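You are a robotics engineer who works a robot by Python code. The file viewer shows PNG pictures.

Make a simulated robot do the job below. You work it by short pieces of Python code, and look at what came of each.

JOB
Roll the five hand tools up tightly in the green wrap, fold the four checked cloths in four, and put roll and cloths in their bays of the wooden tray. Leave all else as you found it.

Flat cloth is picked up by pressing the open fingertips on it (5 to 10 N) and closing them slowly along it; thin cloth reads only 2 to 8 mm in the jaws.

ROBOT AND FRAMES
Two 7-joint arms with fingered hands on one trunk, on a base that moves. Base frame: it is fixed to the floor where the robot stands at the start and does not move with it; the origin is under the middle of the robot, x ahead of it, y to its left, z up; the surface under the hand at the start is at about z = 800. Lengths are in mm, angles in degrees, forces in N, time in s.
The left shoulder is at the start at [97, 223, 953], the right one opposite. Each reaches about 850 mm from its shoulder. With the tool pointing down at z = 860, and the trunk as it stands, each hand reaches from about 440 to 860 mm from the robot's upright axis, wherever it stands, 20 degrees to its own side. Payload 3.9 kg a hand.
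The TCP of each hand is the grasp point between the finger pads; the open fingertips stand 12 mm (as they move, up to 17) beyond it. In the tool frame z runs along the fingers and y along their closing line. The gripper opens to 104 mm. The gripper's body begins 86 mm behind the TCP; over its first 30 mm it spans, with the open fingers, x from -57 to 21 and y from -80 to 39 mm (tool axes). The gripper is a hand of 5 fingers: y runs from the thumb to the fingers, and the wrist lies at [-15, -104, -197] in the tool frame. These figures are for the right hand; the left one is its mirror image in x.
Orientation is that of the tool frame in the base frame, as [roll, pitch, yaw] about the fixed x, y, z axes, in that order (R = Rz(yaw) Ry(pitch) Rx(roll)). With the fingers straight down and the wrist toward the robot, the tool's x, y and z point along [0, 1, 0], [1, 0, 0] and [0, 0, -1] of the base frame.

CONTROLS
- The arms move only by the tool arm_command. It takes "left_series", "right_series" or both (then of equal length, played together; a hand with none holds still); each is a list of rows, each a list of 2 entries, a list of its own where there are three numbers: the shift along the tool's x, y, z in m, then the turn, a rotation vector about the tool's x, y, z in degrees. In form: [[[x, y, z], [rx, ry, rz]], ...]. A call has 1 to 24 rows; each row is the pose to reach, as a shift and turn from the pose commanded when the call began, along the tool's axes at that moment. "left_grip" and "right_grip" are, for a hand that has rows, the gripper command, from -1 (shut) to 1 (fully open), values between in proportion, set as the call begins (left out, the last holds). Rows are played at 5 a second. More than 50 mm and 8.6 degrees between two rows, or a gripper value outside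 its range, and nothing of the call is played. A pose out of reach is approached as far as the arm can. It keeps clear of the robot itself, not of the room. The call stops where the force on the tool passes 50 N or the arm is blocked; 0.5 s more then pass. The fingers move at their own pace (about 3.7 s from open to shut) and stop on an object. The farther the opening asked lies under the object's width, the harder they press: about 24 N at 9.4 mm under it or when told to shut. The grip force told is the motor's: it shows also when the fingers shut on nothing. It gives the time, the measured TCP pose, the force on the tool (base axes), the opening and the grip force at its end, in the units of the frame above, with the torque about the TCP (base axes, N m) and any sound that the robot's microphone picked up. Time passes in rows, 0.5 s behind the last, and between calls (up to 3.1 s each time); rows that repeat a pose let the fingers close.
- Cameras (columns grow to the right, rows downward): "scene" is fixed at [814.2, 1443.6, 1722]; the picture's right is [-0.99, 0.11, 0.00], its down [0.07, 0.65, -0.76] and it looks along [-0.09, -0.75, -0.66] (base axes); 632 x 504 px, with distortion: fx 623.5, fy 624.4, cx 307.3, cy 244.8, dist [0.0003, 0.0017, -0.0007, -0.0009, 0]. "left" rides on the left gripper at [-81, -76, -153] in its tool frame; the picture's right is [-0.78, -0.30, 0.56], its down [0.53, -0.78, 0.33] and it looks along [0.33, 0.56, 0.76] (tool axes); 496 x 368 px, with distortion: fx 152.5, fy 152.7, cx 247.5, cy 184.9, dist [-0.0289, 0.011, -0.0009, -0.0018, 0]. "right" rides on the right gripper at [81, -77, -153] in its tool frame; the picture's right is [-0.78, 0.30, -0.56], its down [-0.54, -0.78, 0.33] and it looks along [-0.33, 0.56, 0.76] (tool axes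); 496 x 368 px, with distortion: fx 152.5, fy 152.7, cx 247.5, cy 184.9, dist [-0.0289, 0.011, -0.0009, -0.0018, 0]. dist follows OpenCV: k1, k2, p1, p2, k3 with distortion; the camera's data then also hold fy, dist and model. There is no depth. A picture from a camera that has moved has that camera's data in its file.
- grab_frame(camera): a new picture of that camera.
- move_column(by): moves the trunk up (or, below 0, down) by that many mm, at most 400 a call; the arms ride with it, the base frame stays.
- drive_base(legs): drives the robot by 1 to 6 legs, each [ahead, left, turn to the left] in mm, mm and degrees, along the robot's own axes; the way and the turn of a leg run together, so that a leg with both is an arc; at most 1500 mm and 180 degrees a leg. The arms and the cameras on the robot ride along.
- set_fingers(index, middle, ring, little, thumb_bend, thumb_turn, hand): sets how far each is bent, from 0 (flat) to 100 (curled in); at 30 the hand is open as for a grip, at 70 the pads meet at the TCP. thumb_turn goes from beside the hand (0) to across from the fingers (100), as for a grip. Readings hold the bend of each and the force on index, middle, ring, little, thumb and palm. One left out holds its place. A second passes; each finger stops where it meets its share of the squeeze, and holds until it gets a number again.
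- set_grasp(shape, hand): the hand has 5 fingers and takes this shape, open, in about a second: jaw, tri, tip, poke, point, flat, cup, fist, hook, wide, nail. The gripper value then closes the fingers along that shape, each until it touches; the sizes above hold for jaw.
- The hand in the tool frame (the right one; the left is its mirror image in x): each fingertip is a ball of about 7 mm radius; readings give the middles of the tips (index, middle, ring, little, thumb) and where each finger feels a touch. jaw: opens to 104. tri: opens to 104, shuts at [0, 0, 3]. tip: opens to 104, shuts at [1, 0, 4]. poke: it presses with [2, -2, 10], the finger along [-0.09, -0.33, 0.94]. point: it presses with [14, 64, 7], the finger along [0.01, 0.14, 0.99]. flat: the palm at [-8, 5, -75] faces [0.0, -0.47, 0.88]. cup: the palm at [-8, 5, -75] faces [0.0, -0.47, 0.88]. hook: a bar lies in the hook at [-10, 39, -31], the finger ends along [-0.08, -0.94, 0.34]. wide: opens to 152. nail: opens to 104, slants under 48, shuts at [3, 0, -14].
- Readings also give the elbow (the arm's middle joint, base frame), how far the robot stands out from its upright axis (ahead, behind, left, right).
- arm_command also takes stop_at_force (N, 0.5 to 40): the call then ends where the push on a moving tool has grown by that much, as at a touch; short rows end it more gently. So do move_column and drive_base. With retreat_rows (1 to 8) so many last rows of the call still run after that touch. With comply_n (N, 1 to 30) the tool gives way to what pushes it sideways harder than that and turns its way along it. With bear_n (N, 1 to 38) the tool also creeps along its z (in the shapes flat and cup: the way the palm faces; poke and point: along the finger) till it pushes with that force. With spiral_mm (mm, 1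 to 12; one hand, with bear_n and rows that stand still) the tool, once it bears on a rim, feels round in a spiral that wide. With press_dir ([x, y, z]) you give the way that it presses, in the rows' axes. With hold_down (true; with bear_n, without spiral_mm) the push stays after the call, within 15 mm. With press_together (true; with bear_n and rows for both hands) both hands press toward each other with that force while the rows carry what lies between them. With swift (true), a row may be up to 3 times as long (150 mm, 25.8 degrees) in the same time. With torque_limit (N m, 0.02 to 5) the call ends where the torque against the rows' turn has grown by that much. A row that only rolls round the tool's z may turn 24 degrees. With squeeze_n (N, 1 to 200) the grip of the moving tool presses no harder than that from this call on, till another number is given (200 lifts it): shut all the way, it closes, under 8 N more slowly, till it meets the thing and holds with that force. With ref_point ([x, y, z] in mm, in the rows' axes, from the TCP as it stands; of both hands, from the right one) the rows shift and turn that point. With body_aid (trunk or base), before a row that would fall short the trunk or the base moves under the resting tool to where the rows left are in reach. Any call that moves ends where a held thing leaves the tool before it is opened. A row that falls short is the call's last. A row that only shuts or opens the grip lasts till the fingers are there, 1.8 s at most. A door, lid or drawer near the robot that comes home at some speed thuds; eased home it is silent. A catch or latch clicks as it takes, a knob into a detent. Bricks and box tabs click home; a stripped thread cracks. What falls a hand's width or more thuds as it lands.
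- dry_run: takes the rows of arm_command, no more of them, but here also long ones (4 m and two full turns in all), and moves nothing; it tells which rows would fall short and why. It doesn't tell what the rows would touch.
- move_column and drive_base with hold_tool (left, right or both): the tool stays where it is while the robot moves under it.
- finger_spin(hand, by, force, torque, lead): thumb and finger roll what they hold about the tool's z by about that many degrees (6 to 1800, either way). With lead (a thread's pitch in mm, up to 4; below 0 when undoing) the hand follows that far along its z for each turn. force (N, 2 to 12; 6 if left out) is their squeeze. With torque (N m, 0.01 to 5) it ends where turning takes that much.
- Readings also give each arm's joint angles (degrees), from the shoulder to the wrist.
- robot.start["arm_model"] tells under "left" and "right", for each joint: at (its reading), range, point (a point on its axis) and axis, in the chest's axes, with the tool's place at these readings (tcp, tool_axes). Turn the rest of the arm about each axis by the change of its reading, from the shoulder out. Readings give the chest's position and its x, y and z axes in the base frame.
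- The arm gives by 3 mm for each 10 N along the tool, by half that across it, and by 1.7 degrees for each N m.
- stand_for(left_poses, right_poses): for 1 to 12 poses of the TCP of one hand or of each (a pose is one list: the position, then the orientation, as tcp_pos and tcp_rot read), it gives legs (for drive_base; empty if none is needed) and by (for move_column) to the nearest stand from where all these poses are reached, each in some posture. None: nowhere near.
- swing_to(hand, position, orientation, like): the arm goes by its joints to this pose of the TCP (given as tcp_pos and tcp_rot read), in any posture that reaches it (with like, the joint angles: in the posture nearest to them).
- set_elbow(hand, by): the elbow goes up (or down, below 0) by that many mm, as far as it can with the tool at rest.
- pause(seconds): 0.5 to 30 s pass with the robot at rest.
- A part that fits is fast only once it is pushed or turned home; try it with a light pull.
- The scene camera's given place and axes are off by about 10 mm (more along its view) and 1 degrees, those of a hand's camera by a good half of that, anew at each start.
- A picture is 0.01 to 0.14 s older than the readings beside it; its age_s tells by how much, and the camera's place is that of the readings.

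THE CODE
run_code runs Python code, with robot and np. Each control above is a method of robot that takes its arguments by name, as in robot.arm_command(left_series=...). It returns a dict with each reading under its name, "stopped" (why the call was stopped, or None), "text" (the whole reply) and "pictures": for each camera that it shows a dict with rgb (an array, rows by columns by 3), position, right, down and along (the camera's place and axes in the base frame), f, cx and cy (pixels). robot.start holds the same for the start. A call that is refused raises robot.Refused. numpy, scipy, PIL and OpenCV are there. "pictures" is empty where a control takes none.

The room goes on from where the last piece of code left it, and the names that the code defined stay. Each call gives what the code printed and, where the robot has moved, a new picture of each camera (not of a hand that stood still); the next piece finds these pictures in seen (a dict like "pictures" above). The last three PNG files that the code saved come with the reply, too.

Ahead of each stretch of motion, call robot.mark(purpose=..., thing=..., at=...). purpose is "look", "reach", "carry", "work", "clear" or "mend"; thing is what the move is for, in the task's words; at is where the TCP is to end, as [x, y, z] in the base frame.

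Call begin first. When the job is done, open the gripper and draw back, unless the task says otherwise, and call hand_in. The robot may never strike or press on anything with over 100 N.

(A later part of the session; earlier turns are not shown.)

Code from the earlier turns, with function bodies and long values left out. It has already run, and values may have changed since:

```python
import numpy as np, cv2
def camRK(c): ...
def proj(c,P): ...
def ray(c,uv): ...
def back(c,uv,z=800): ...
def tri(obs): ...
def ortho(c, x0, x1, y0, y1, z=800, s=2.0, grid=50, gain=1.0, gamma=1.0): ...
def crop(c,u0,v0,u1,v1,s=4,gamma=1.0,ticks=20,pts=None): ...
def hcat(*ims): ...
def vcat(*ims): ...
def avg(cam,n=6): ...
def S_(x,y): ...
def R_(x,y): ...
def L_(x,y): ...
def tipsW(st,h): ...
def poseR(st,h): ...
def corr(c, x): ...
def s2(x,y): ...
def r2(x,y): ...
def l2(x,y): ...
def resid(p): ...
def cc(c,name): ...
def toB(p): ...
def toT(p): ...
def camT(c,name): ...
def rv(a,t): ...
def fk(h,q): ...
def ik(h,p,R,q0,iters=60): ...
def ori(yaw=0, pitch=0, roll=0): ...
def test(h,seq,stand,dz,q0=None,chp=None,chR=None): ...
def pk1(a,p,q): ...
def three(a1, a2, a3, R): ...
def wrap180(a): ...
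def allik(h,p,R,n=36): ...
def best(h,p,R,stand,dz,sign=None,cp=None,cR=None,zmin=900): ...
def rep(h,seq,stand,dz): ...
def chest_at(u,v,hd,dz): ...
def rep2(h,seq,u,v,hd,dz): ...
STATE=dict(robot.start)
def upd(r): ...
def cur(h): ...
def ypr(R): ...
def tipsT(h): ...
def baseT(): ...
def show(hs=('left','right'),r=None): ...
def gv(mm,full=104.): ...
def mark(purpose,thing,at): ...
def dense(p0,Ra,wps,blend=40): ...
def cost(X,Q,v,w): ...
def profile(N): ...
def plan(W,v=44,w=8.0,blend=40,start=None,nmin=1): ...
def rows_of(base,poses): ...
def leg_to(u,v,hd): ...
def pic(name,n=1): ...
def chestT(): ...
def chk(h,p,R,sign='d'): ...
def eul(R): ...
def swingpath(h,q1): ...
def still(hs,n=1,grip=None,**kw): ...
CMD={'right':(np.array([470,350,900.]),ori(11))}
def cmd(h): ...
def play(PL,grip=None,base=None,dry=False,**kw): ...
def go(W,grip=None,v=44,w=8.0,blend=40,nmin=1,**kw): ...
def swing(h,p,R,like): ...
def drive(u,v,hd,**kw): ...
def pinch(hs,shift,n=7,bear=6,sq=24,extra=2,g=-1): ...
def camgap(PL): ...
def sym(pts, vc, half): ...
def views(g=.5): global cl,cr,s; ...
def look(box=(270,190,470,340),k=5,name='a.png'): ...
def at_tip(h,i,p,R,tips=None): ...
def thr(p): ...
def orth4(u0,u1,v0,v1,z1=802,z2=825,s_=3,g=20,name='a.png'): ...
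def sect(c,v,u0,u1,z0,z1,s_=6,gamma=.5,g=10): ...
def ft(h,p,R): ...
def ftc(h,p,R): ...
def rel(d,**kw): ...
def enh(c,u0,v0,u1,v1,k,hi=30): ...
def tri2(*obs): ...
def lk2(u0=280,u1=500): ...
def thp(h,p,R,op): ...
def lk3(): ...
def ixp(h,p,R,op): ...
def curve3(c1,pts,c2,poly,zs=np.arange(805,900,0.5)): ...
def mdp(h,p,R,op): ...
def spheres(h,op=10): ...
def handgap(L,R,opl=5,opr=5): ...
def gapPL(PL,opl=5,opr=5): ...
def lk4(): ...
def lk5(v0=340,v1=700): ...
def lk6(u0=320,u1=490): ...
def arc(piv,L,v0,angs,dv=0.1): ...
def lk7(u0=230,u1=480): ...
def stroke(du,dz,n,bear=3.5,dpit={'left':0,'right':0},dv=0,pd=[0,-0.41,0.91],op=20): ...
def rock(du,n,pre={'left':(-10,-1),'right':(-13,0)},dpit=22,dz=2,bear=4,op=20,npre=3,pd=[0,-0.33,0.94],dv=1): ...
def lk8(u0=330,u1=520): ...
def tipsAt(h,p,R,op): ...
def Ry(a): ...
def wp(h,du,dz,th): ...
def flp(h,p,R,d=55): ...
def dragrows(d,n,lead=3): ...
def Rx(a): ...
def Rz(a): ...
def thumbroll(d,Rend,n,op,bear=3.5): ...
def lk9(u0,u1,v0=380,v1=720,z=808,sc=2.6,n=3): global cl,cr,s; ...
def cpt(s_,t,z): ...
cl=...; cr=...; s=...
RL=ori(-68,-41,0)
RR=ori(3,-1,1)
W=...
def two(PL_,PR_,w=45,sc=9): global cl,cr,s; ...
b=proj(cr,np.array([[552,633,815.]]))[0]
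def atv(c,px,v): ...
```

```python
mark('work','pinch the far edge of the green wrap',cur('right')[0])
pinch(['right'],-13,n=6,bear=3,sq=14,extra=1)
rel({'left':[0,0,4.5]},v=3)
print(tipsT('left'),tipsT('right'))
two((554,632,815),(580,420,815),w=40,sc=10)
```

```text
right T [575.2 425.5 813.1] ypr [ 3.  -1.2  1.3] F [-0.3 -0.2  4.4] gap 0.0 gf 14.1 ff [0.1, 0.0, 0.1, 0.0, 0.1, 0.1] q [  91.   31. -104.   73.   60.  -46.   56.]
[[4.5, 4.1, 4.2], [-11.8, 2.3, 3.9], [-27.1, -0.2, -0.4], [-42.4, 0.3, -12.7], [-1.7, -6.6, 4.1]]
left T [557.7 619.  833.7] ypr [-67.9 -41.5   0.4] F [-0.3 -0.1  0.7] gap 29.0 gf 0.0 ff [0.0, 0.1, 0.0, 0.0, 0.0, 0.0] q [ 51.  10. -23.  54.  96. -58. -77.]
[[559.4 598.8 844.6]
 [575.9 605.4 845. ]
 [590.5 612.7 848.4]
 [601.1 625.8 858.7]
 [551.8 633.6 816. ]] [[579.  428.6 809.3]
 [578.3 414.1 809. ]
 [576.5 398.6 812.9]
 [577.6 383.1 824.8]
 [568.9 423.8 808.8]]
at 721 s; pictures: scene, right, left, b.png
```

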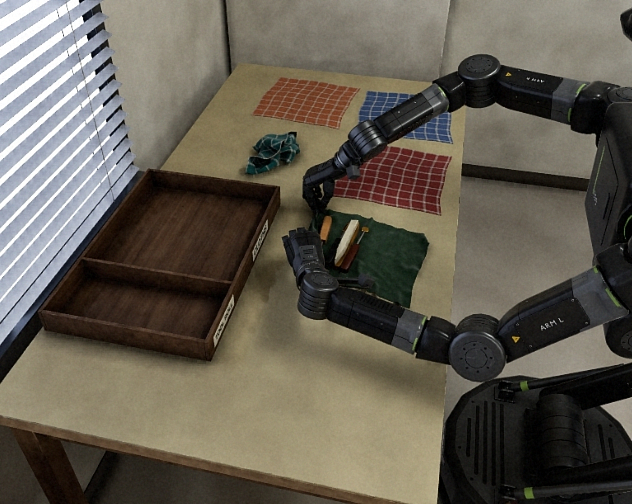

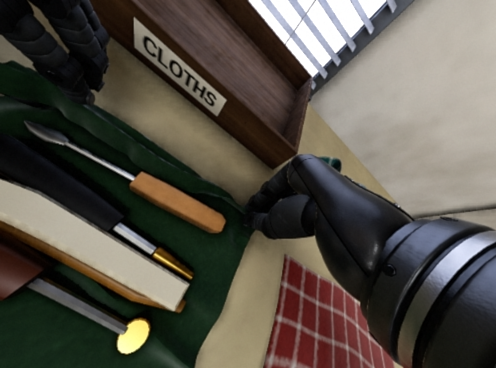

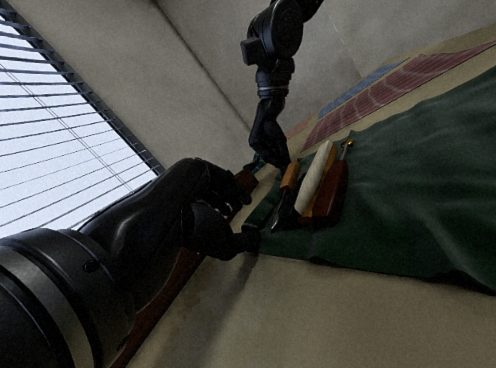

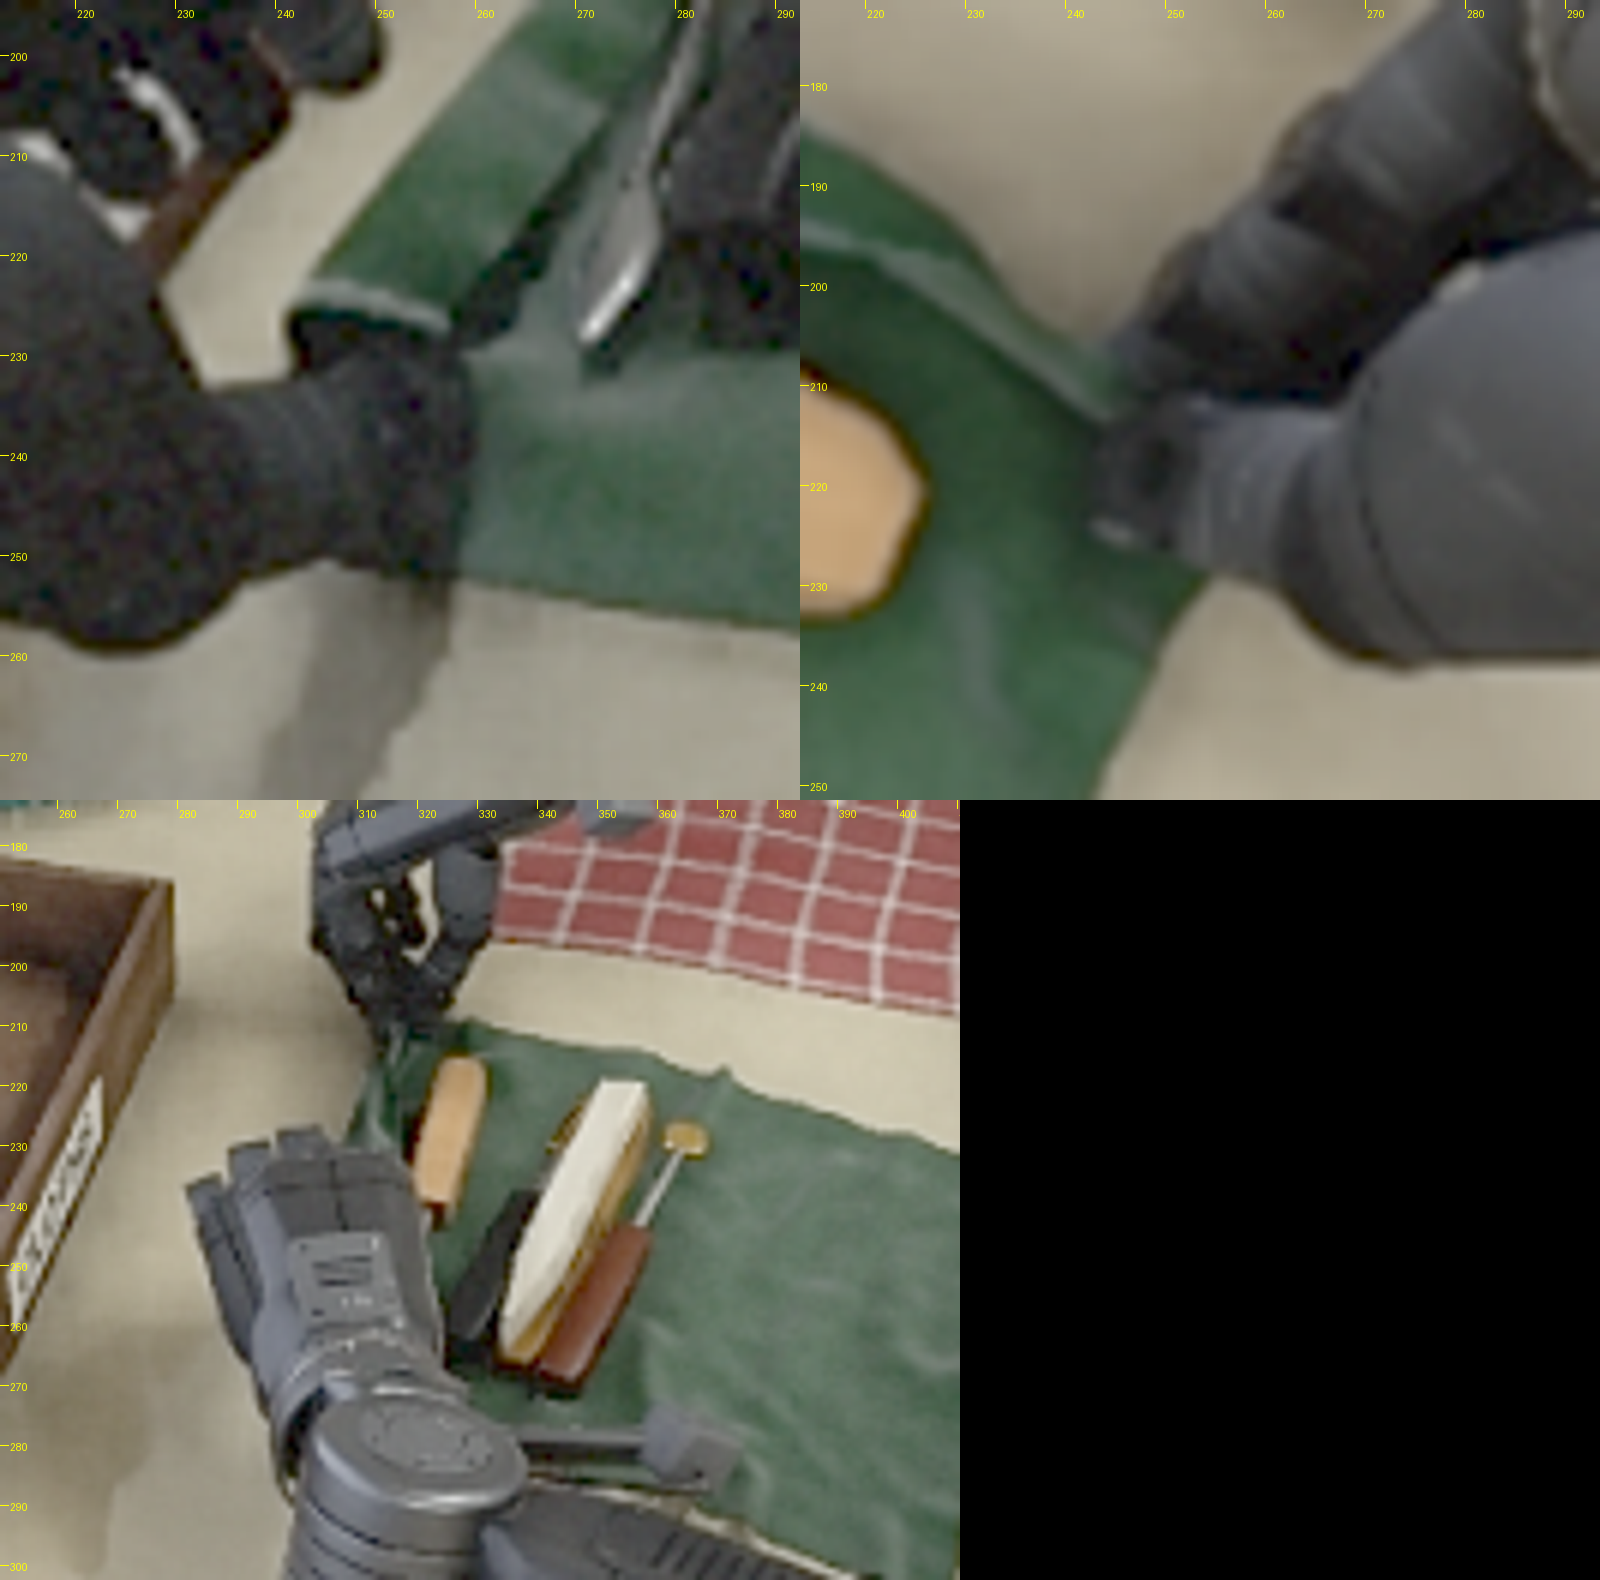

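```python
print(proj(cr,tipsT('left')))
for px in ((241.5,226),(257,227.5)):
    P=np.array([atv(cl,px,v) for v in (625,630,635,640,645)]); print(P,proj(cr,P))
crop(cr,0,30,130,160,s=9,gamma=.4,ticks=10).save('b.png')
```

```text
[[69.9 92. ]
 [82.9 76.2]
 [89.7 58.4]
 [78.6 24.3]
 [16.8 91.6]]
[[568.5 625.  827.2]
 [561.6 630.  830.5]
 [554.7 635.  833.9]
 [547.8 640.  837.3]
 [540.8 645.  840.7]] [[  50.9   80.2]
 [  27.5   72.7]
 [  -2.2   62.8]
 [ -42.    49.1]
 [-100.    28.5]]
[[548.1 625.  819.4]
 [542.2 630.  823.1]
 [536.3 635.  826.9]
 [530.3 640.  830.6]
 [524.4 645.  834.4]] [[  23.    99. ]
 [  -4.1   91.2]
 [ -39.7   80.7]
 [ -89.5   66. ]
 [-165.2   42.9]]
at 721 s; pictures: b.png
```

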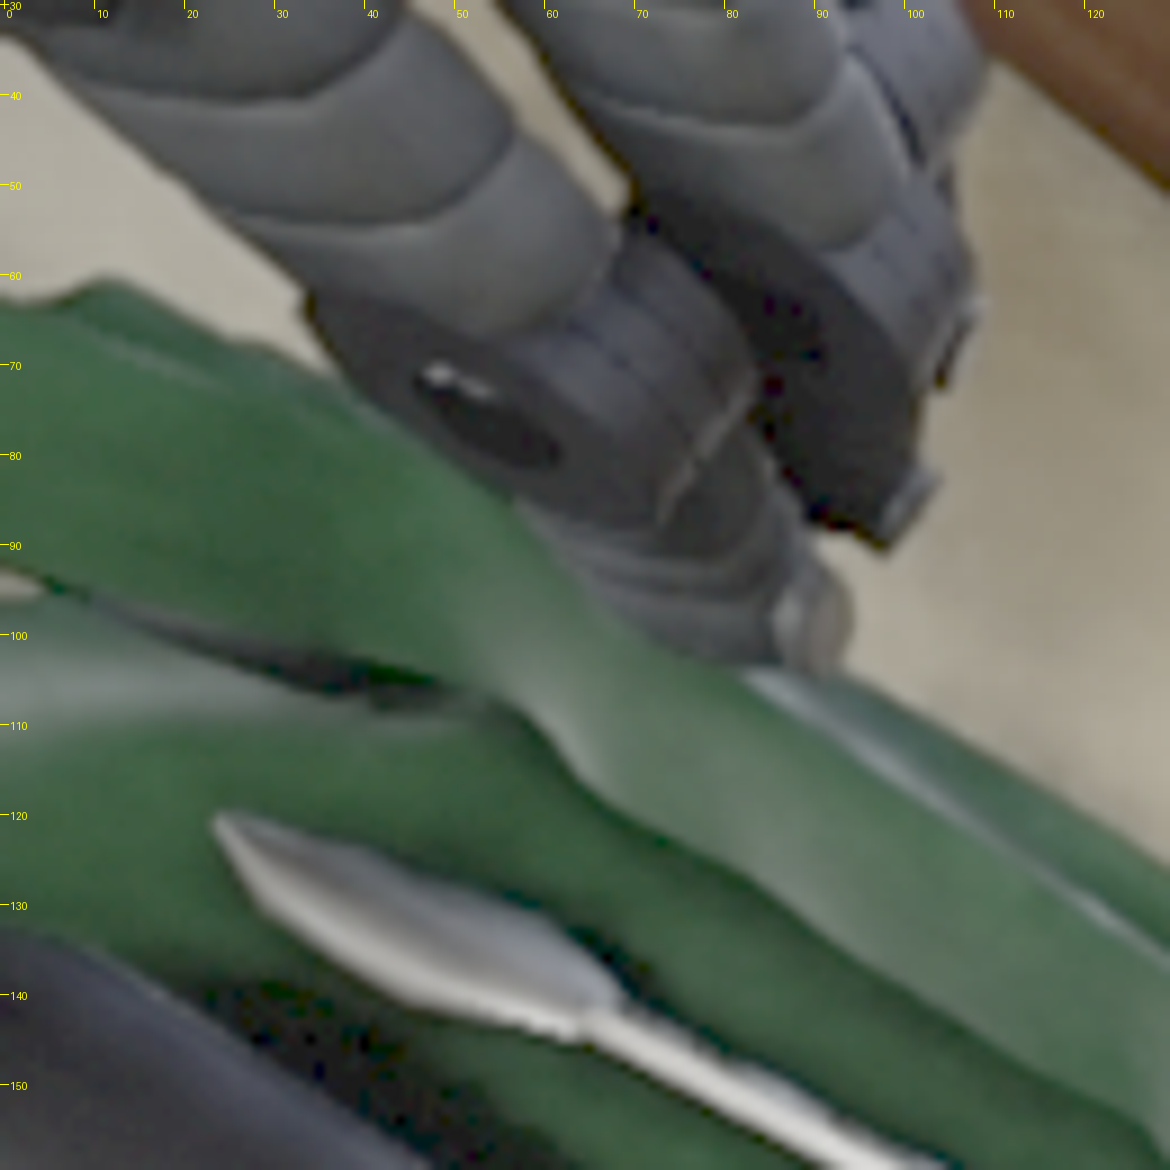

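```python
rel({'left':[3,-14,-0.5]},v=5)
print(tipsT('left'))
s=pic('scene',6); cl=pic('left',6); cr=pic('right',6)
hcat(crop(cl,215,180,295,260,s=11,gamma=.35,ticks=10),crop(cr,0,40,140,170,s=7,gamma=.4,ticks=10)).save('b.png')
```

```text
left T [561.1 604.8 833.6] ypr [-67.9 -41.5   0.4] F [-0.6  0.2  0.7] gap 29.0 gf 0.1 ff [0.1, 0.0, 0.1, 0.0, 0.0, 0.0] q [ 52.   8. -23.  52.  95. -57. -77.]
[[562.7 584.6 844.5]
 [579.3 591.2 844.9]
 [593.9 598.4 848.3]
 [604.4 611.5 858.6]
 [555.2 619.3 815.9]]
at 722 s; pictures: scene, left, b.png
```

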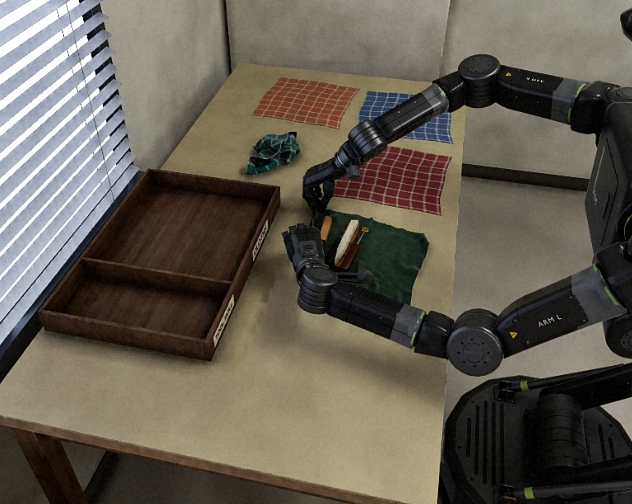

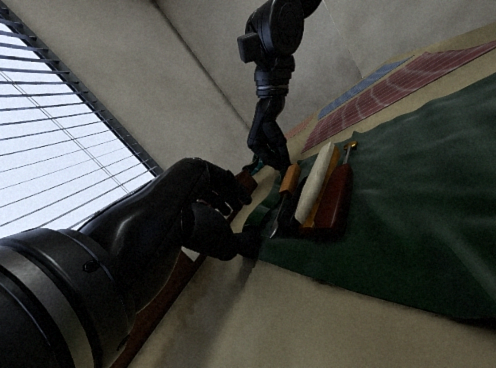

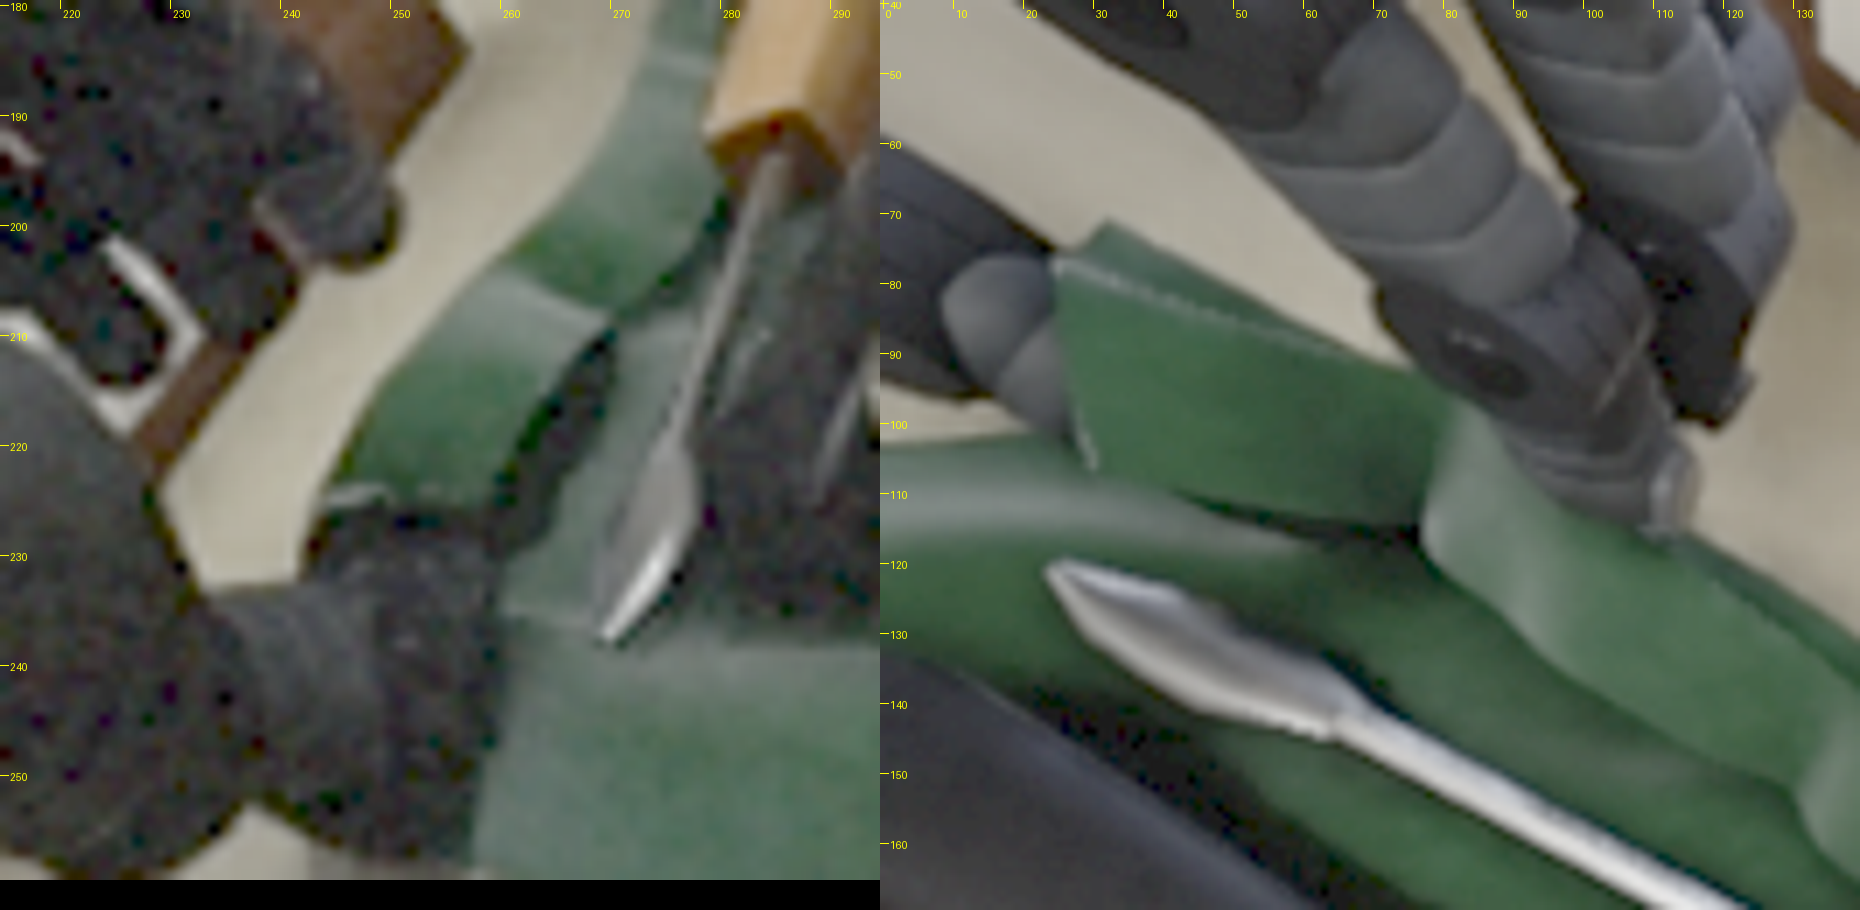

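```python
p,R=cmd('left')
n=6
PL={'left':[(p-R[:,1]*14.5*min(1,(i+1)/(n-1)),R) for i in range(n+1)]}
play(PL,grip={'left':-1},squeeze_n=20)
print(tipsT('left'),STATE['left_fingertips'])
s=pic('scene',6); cl=pic('left',6); cr=pic('right',6)
hcat(crop(cl,215,180,295,260,s=11,gamma=.35,ticks=10),crop(cr,0,40,140,170,s=7,gamma=.4,ticks=10)).save('b.png')
```

```text
left T [556.8 615.6 823.8] ypr [-67.9 -41.5   0.4] F [-0.3 -0.1  0.5] gap 0.0 gf 20.2 ff [0.0, 0.0, 0.0, 0.0, 0.0, 0.0] q [ 50.   9. -22.  52.  96. -58. -79.]
[[550.4 608.9 822.8]
 [568.5 617.  822.6]
 [583.  625.6 823.5]
 [594.2 638.3 834.1]
 [555.9 618.8 816.7]] [[-8.5, 2.1, 3.2], [11.3, 1.5, 3.0], [28.0, 0.3, 0.8], [43.3, 1.6, -12.0], [0.3, -7.2, 3.1]]
at 724 s; pictures: scene, left, b.png
```

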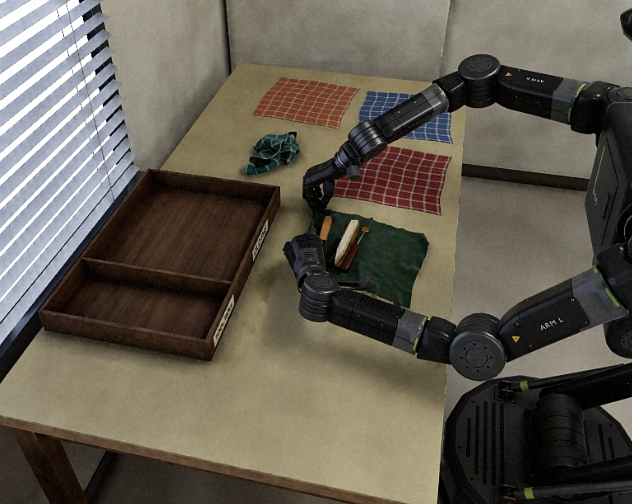

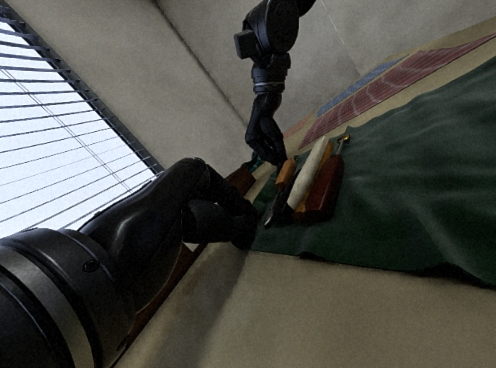

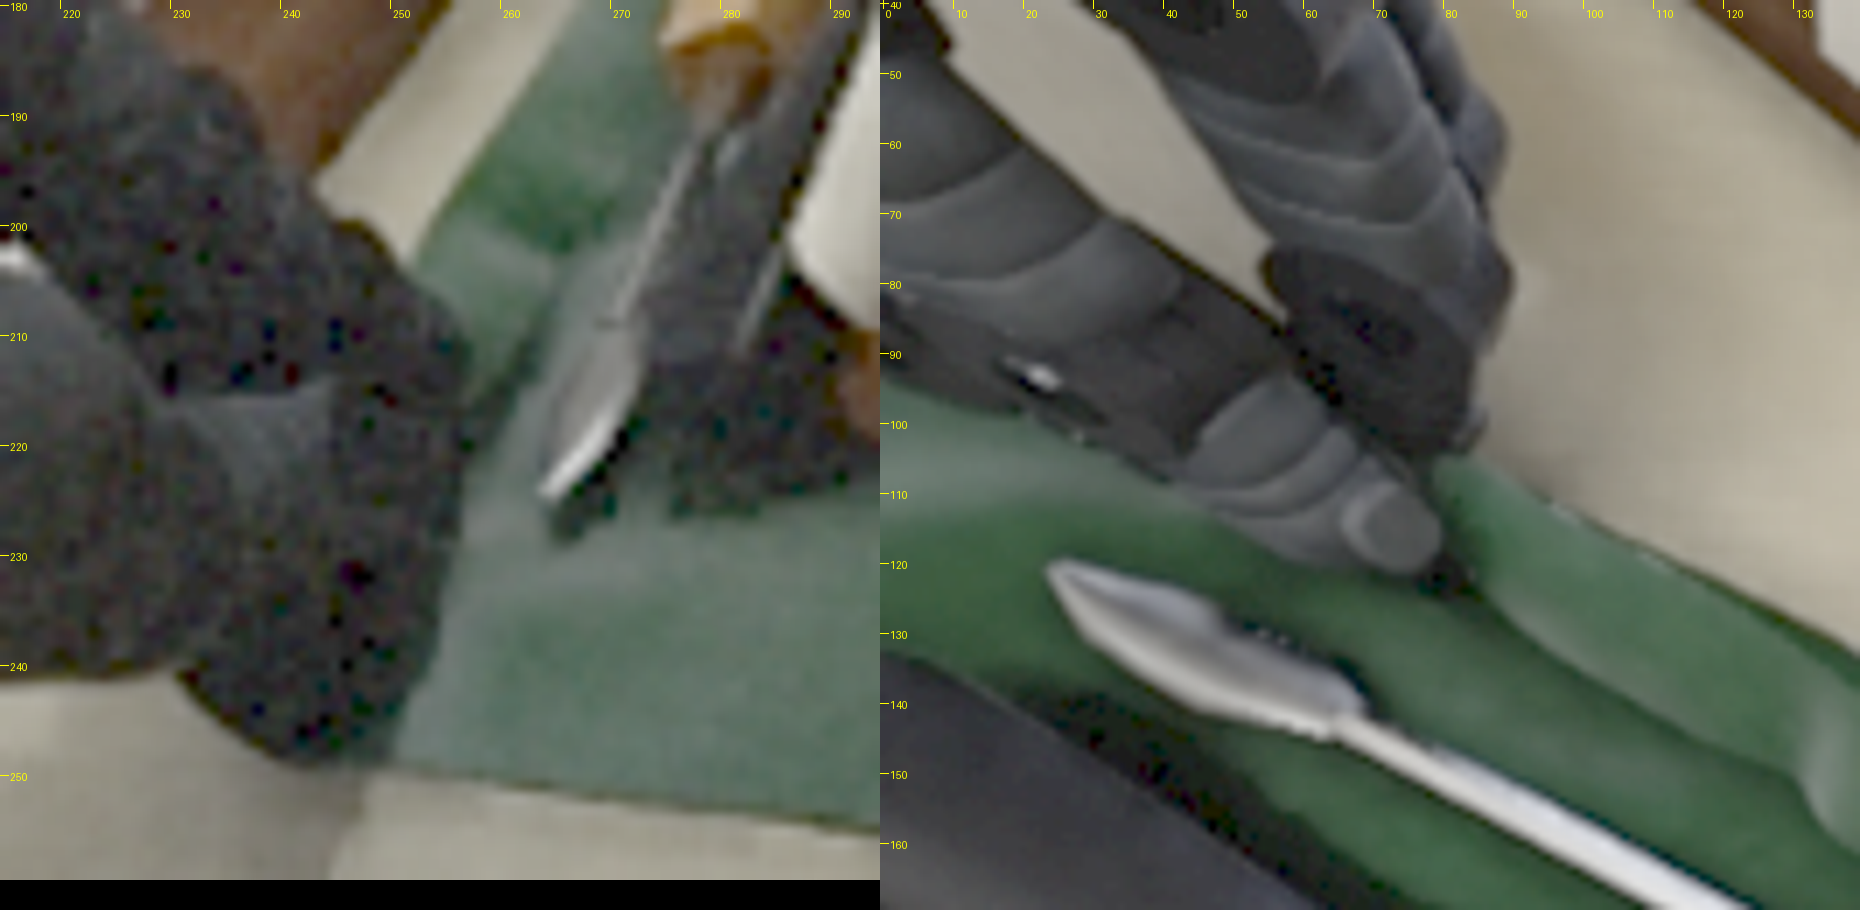

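```python
RL=cmd('left')[1]; RR=cur('right')[1]; CMD.pop('right',None)
mark('work','fold the far flap of the wrap over the tools',[545,632,866])
go({'left':[(np.array([556,626,845.]),RL),(np.array([546,632,866.]),RL)],'right':[(np.array([572,426,836.]),RR),(np.array([556,426,862.]),RR)]},v=14,blend=10)
def lk3(PLc=(500,620,840),PRc=(500,450,840),w=70,sc=6):
    global cl,cr,s
    s=pic('scene',6); cl=pic('left',6); cr=pic('right',6)
    a=proj(cl,np.array([PLc],float))[0]; b=proj(cr,np.array([PRc],float))[0]
    c=proj(s,np.array([(np.array(PLc)+np.array(PRc))/2],float))[0]
    vcat(hcat(crop(cl,int(a[0])-w,int(a[1])-w,int(a[0])+w,int(a[1])+w,s=sc,gamma=.4,ticks=20),crop(cr,max(0,int(b[0])-2*w),int(b[1])-2*w+20,max(0,int(b[0])-2*w)+int(3.3*w),int(b[1])+w,s=sc*2/3,gamma=.45,ticks=20)),hcat(crop(s,int(c[0])-60,int(c[1])-60,int(c[0])+100,int(c[1])+70,s=6,gamma=.45,ticks=20))).save('b.png')
lk3()
```

```text
left T [546.5 632.5 866.4] ypr [-67.9 -41.5   0.4] F [-0.4 -2.1  0.4] gap 0.0 gf 19.9 ff [0.0, 0.0, 0.0, 0.0, 0.1, 0.0] q [ 50.  14. -24.  63.  96. -58. -69.]
right T [555.9 425.5 859.6] ypr [ 3.  -1.1  1.3] F [-0.3  1.8 -0.1] gap 0.0 gf 14.6 ff [0.1, 0.1, 0.1, 0.0, 0.0, 0.0] q [  96.   35. -103.   82.   61.  -52.   57.]
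at 726 s; pictures: scene, right, left, b.png
```

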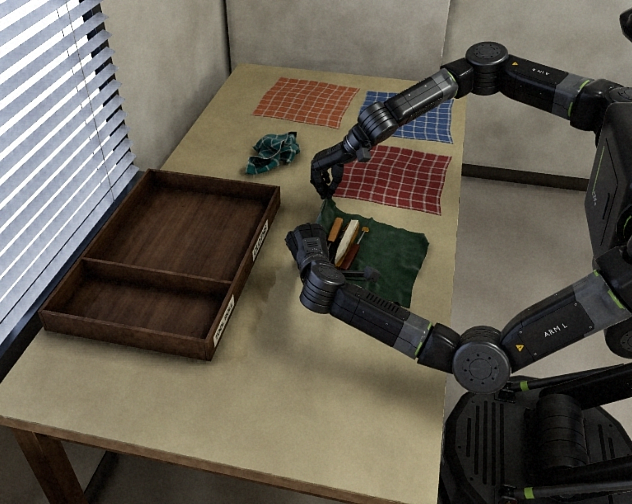

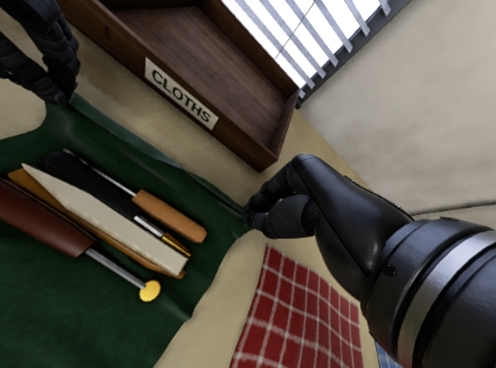

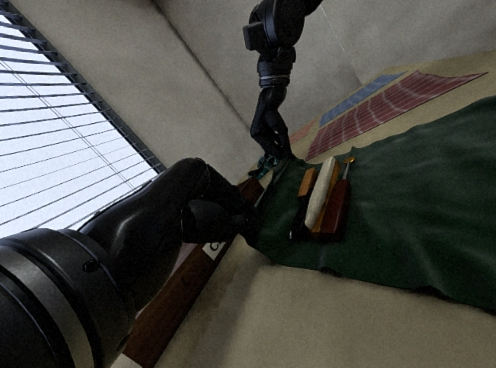

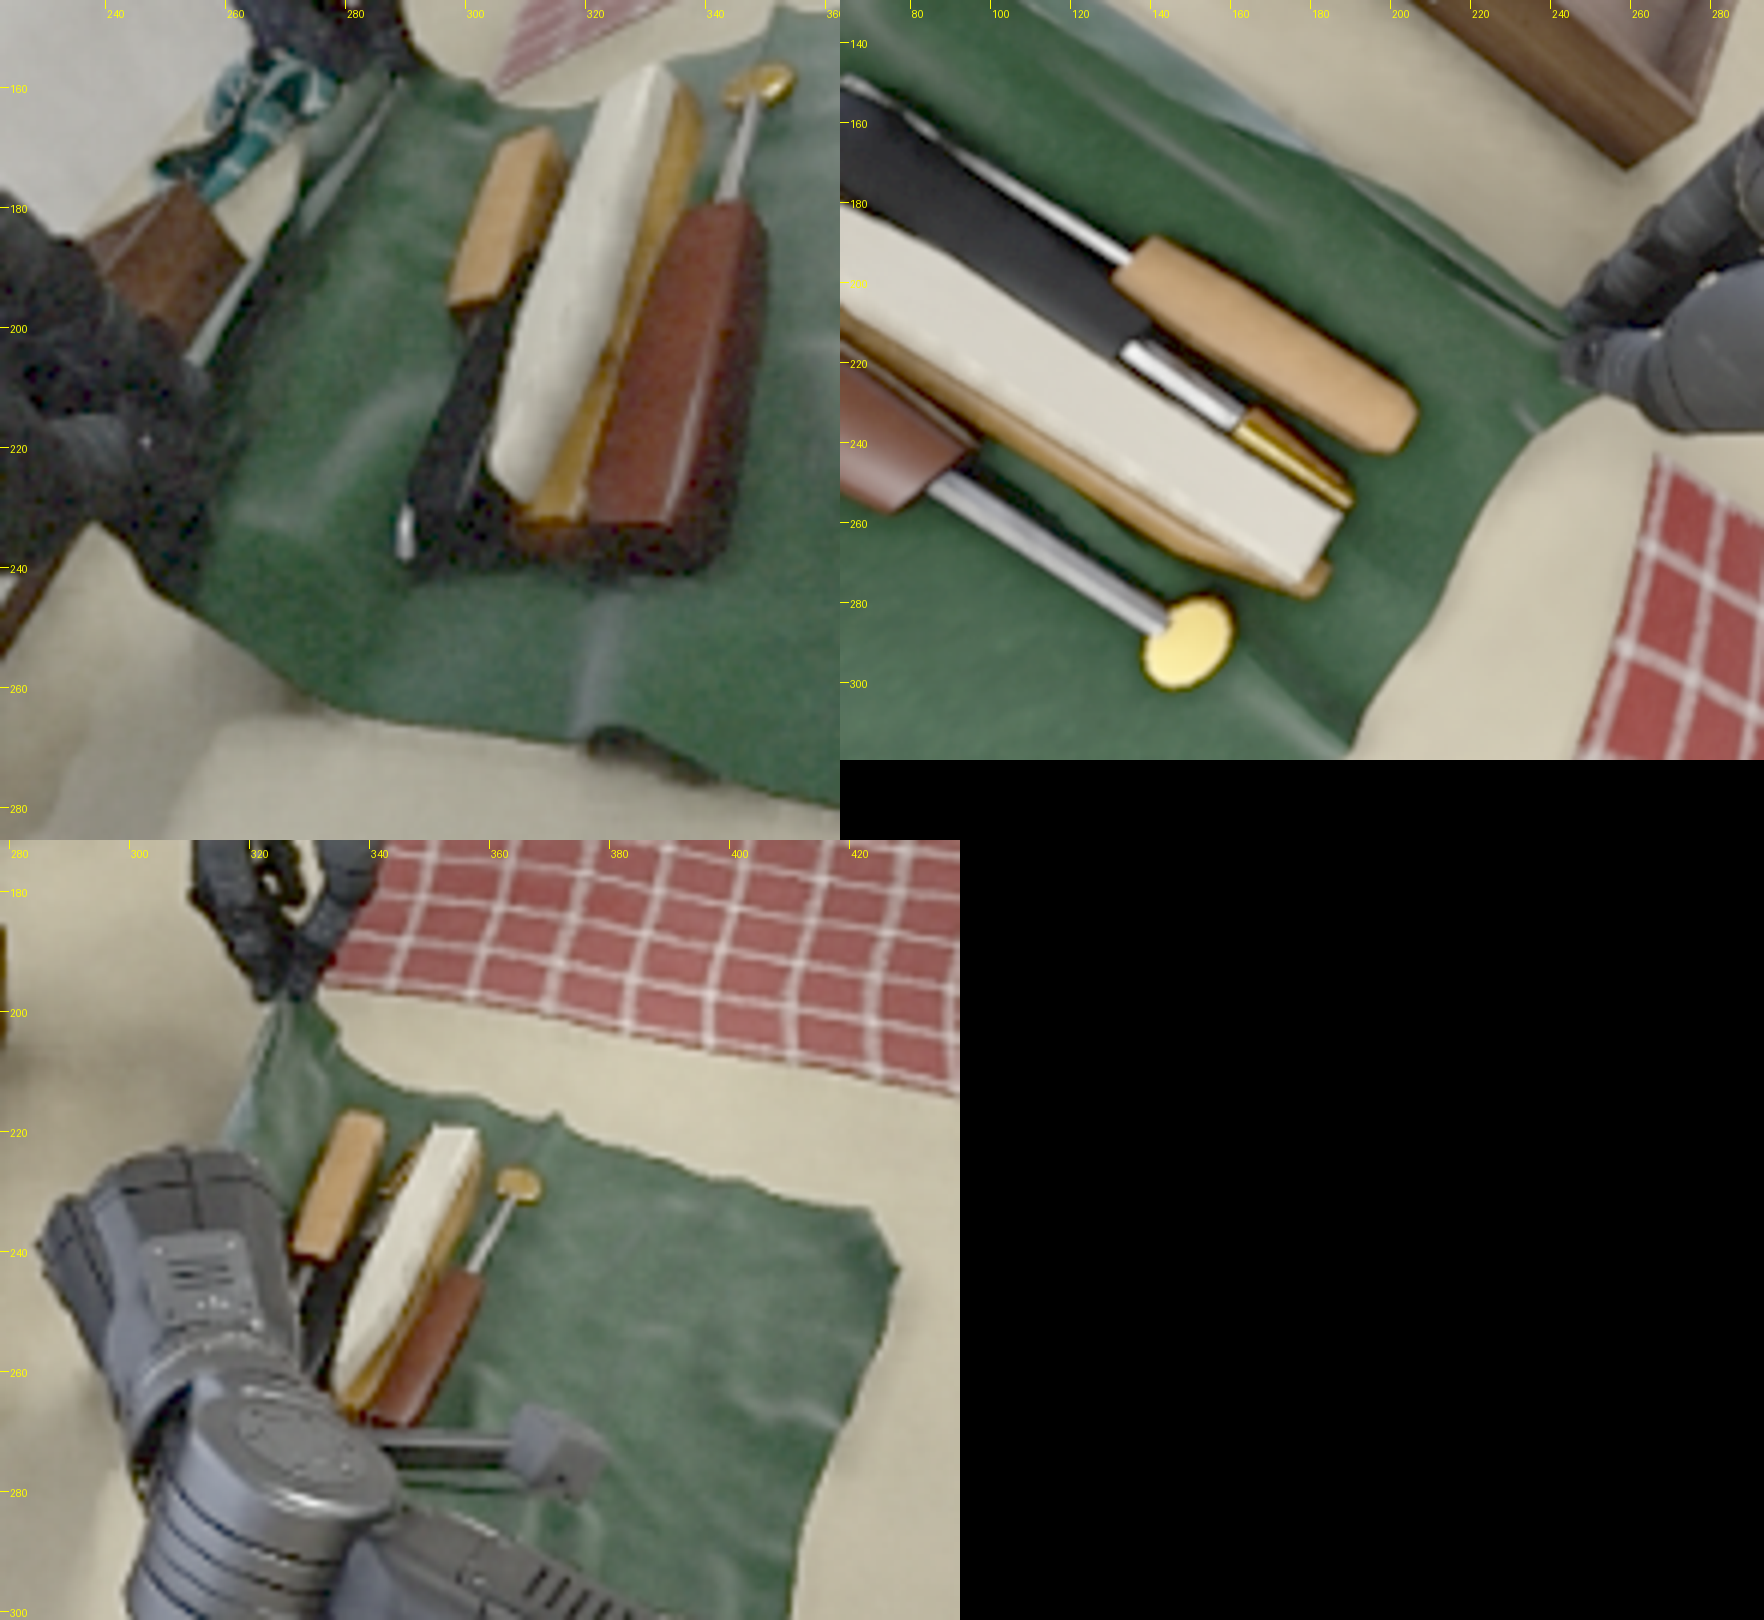

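```python
go({'left':[(np.array([534,631,882.]),RL),(np.array([516,631,895.]),RL)],'right':[(np.array([532,427,880.]),RR),(np.array([500,429,895.]),RR)]},v=14,blend=10)
lk3()
```

```text
left T [515.6 631.8 895.6] ypr [-67.8 -41.5   0.3] F [-0.2 -0.9  0.6] gap 0.0 gf 19.7 ff [0.0, 0.0, 0.0, 0.0, 0.1, 0.0] q [ 46.  18. -25.  76.  93. -56. -59.]
right T [499.7 428.7 893.1] ypr [ 3.  -1.2  1.2] F [-0.1  0.1 -0.2] gap 0.0 gf 13.8 ff [0.0, 0.0, 0.0, 0.0, 0.0, 0.1] q [ 100.   42. -102.   98.   59.  -59.   65.]
at 727 s; pictures: scene, right, left, b.png
```

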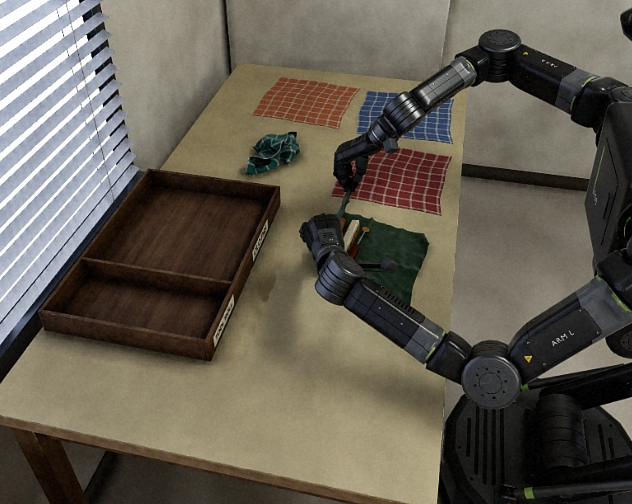

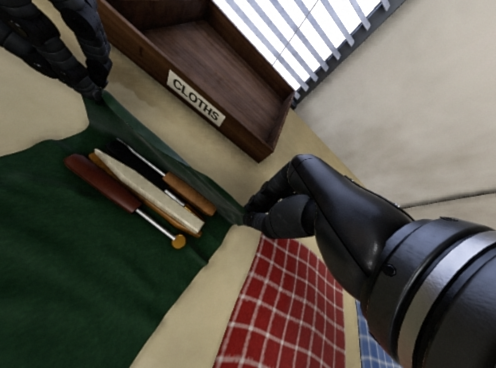

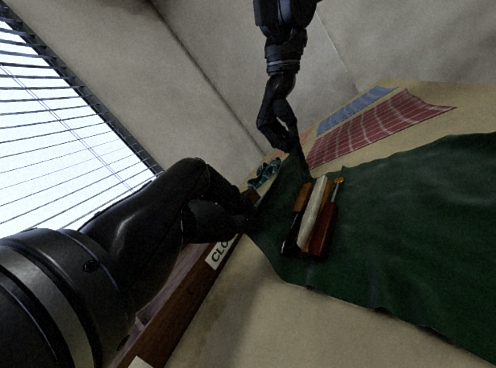

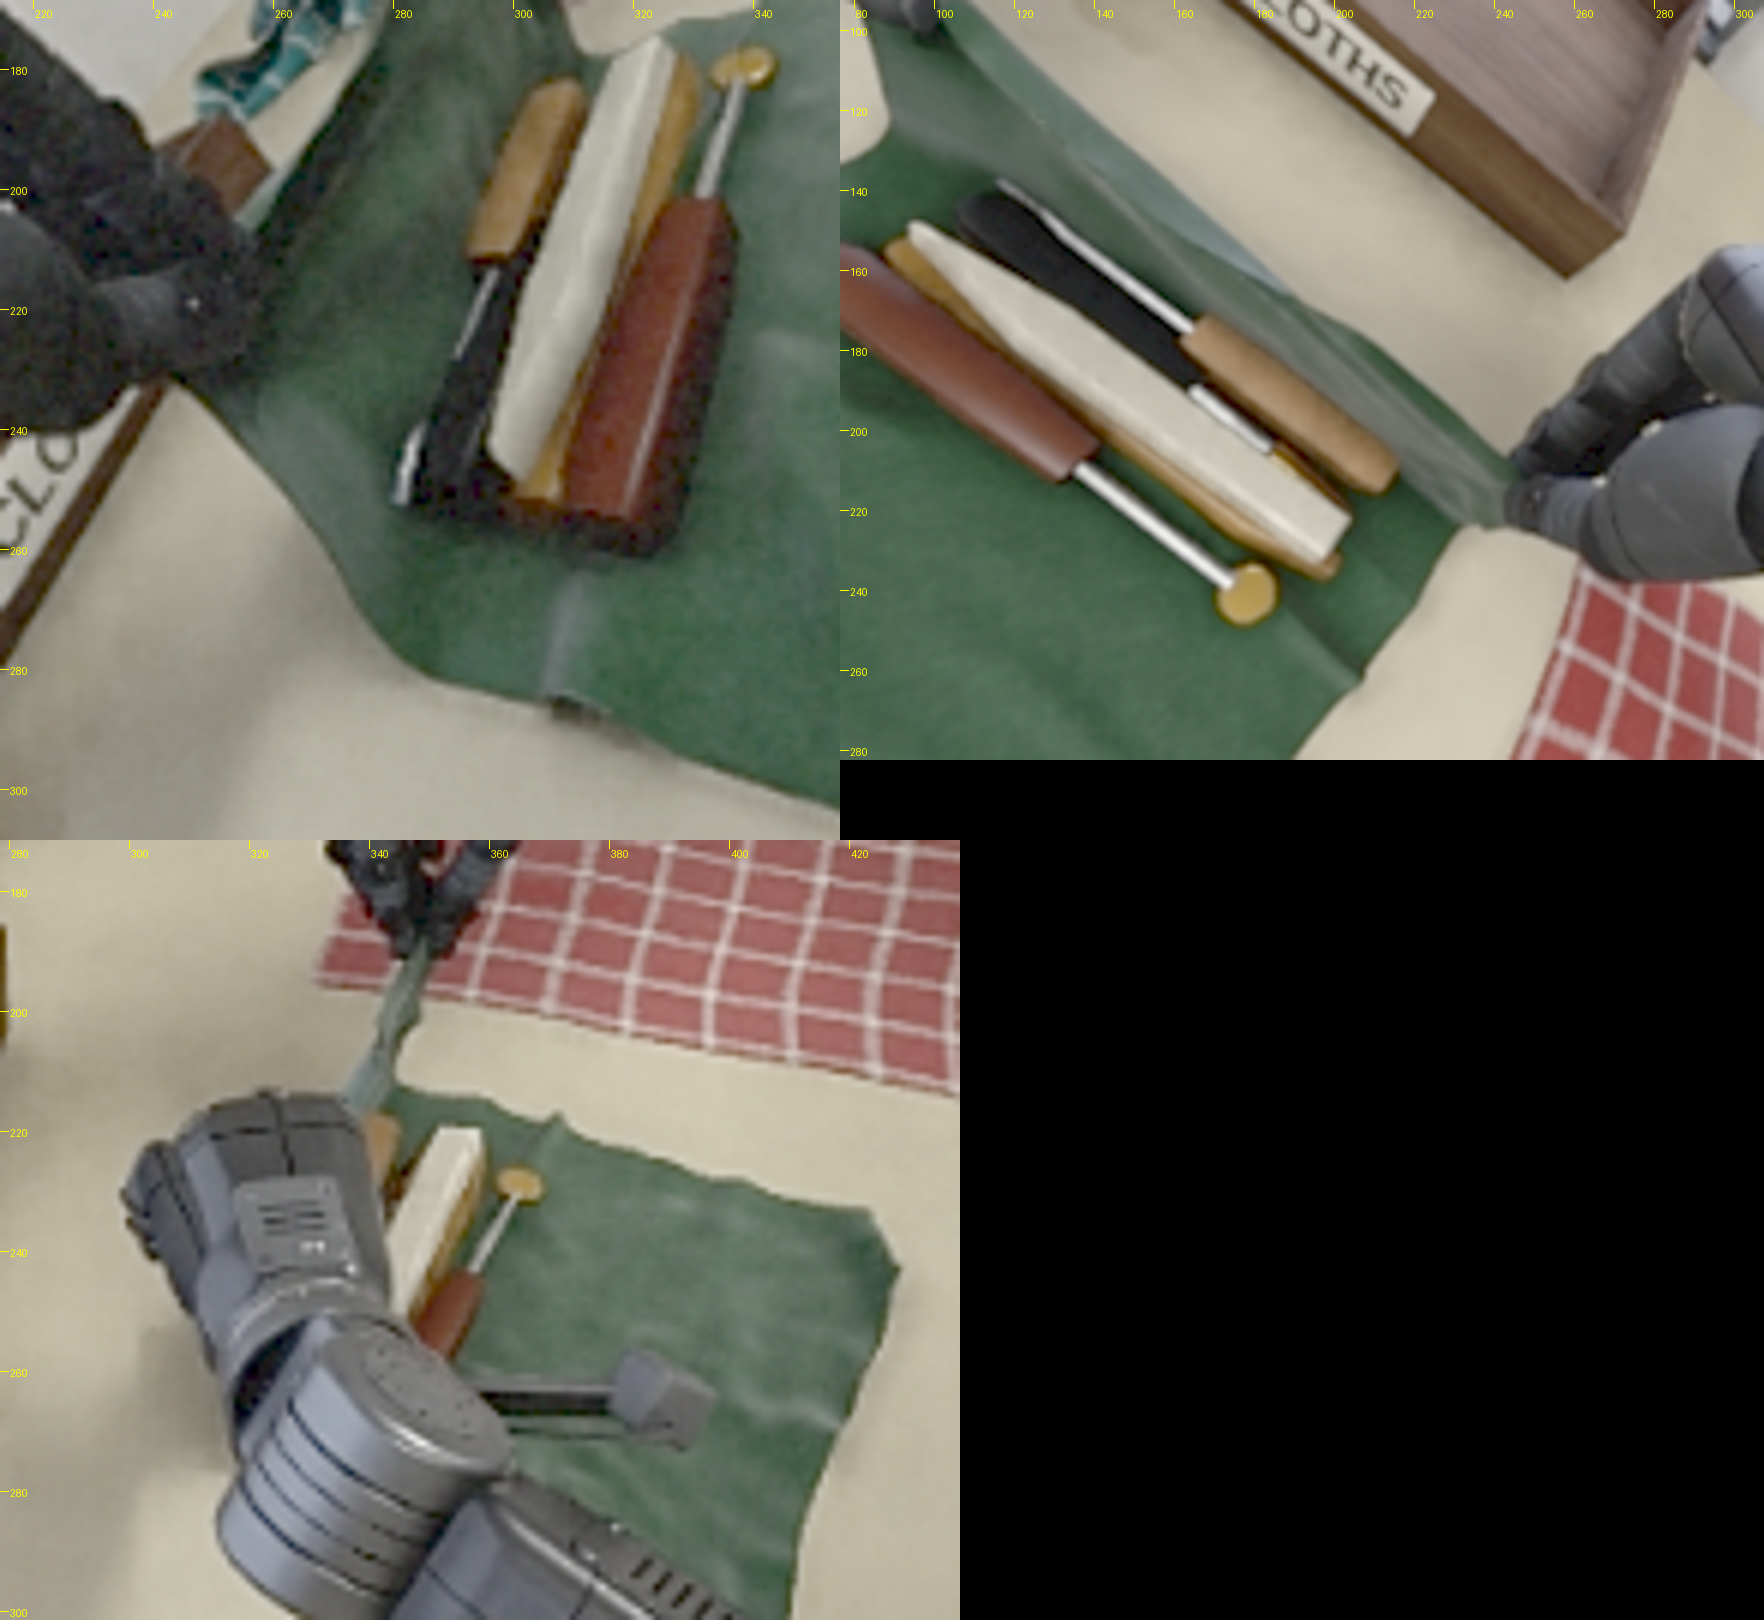

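```python
go({'left':[(np.array([496,634,917.]),RL)],'right':[(np.array([476,432,919.]),RR)]},v=8)
lk3((490,620,830),(480,450,830))
```

```text
left T [495.7 634.7 916.9] ypr [-67.9 -41.5   0.4] F [-0.3 -1.3  0.3] gap 0.0 gf 19.9 ff [0.0, 0.0, 0.1, 0.0, 0.1, 0.0] q [ 45.  21. -25.  84.  91. -56. -52.]
right T [475.9 431.4 917.3] ypr [ 3.  -1.2  1.2] F [ 0.1  0.6 -0.3] gap 0.0 gf 13.9 ff [0.0, 0.1, 0.0, 0.1, 0.0, 0.1] q [ 102.   44. -101.  104.   60.  -63.   66.]
at 729 s; pictures: scene, right, left, b.png
```

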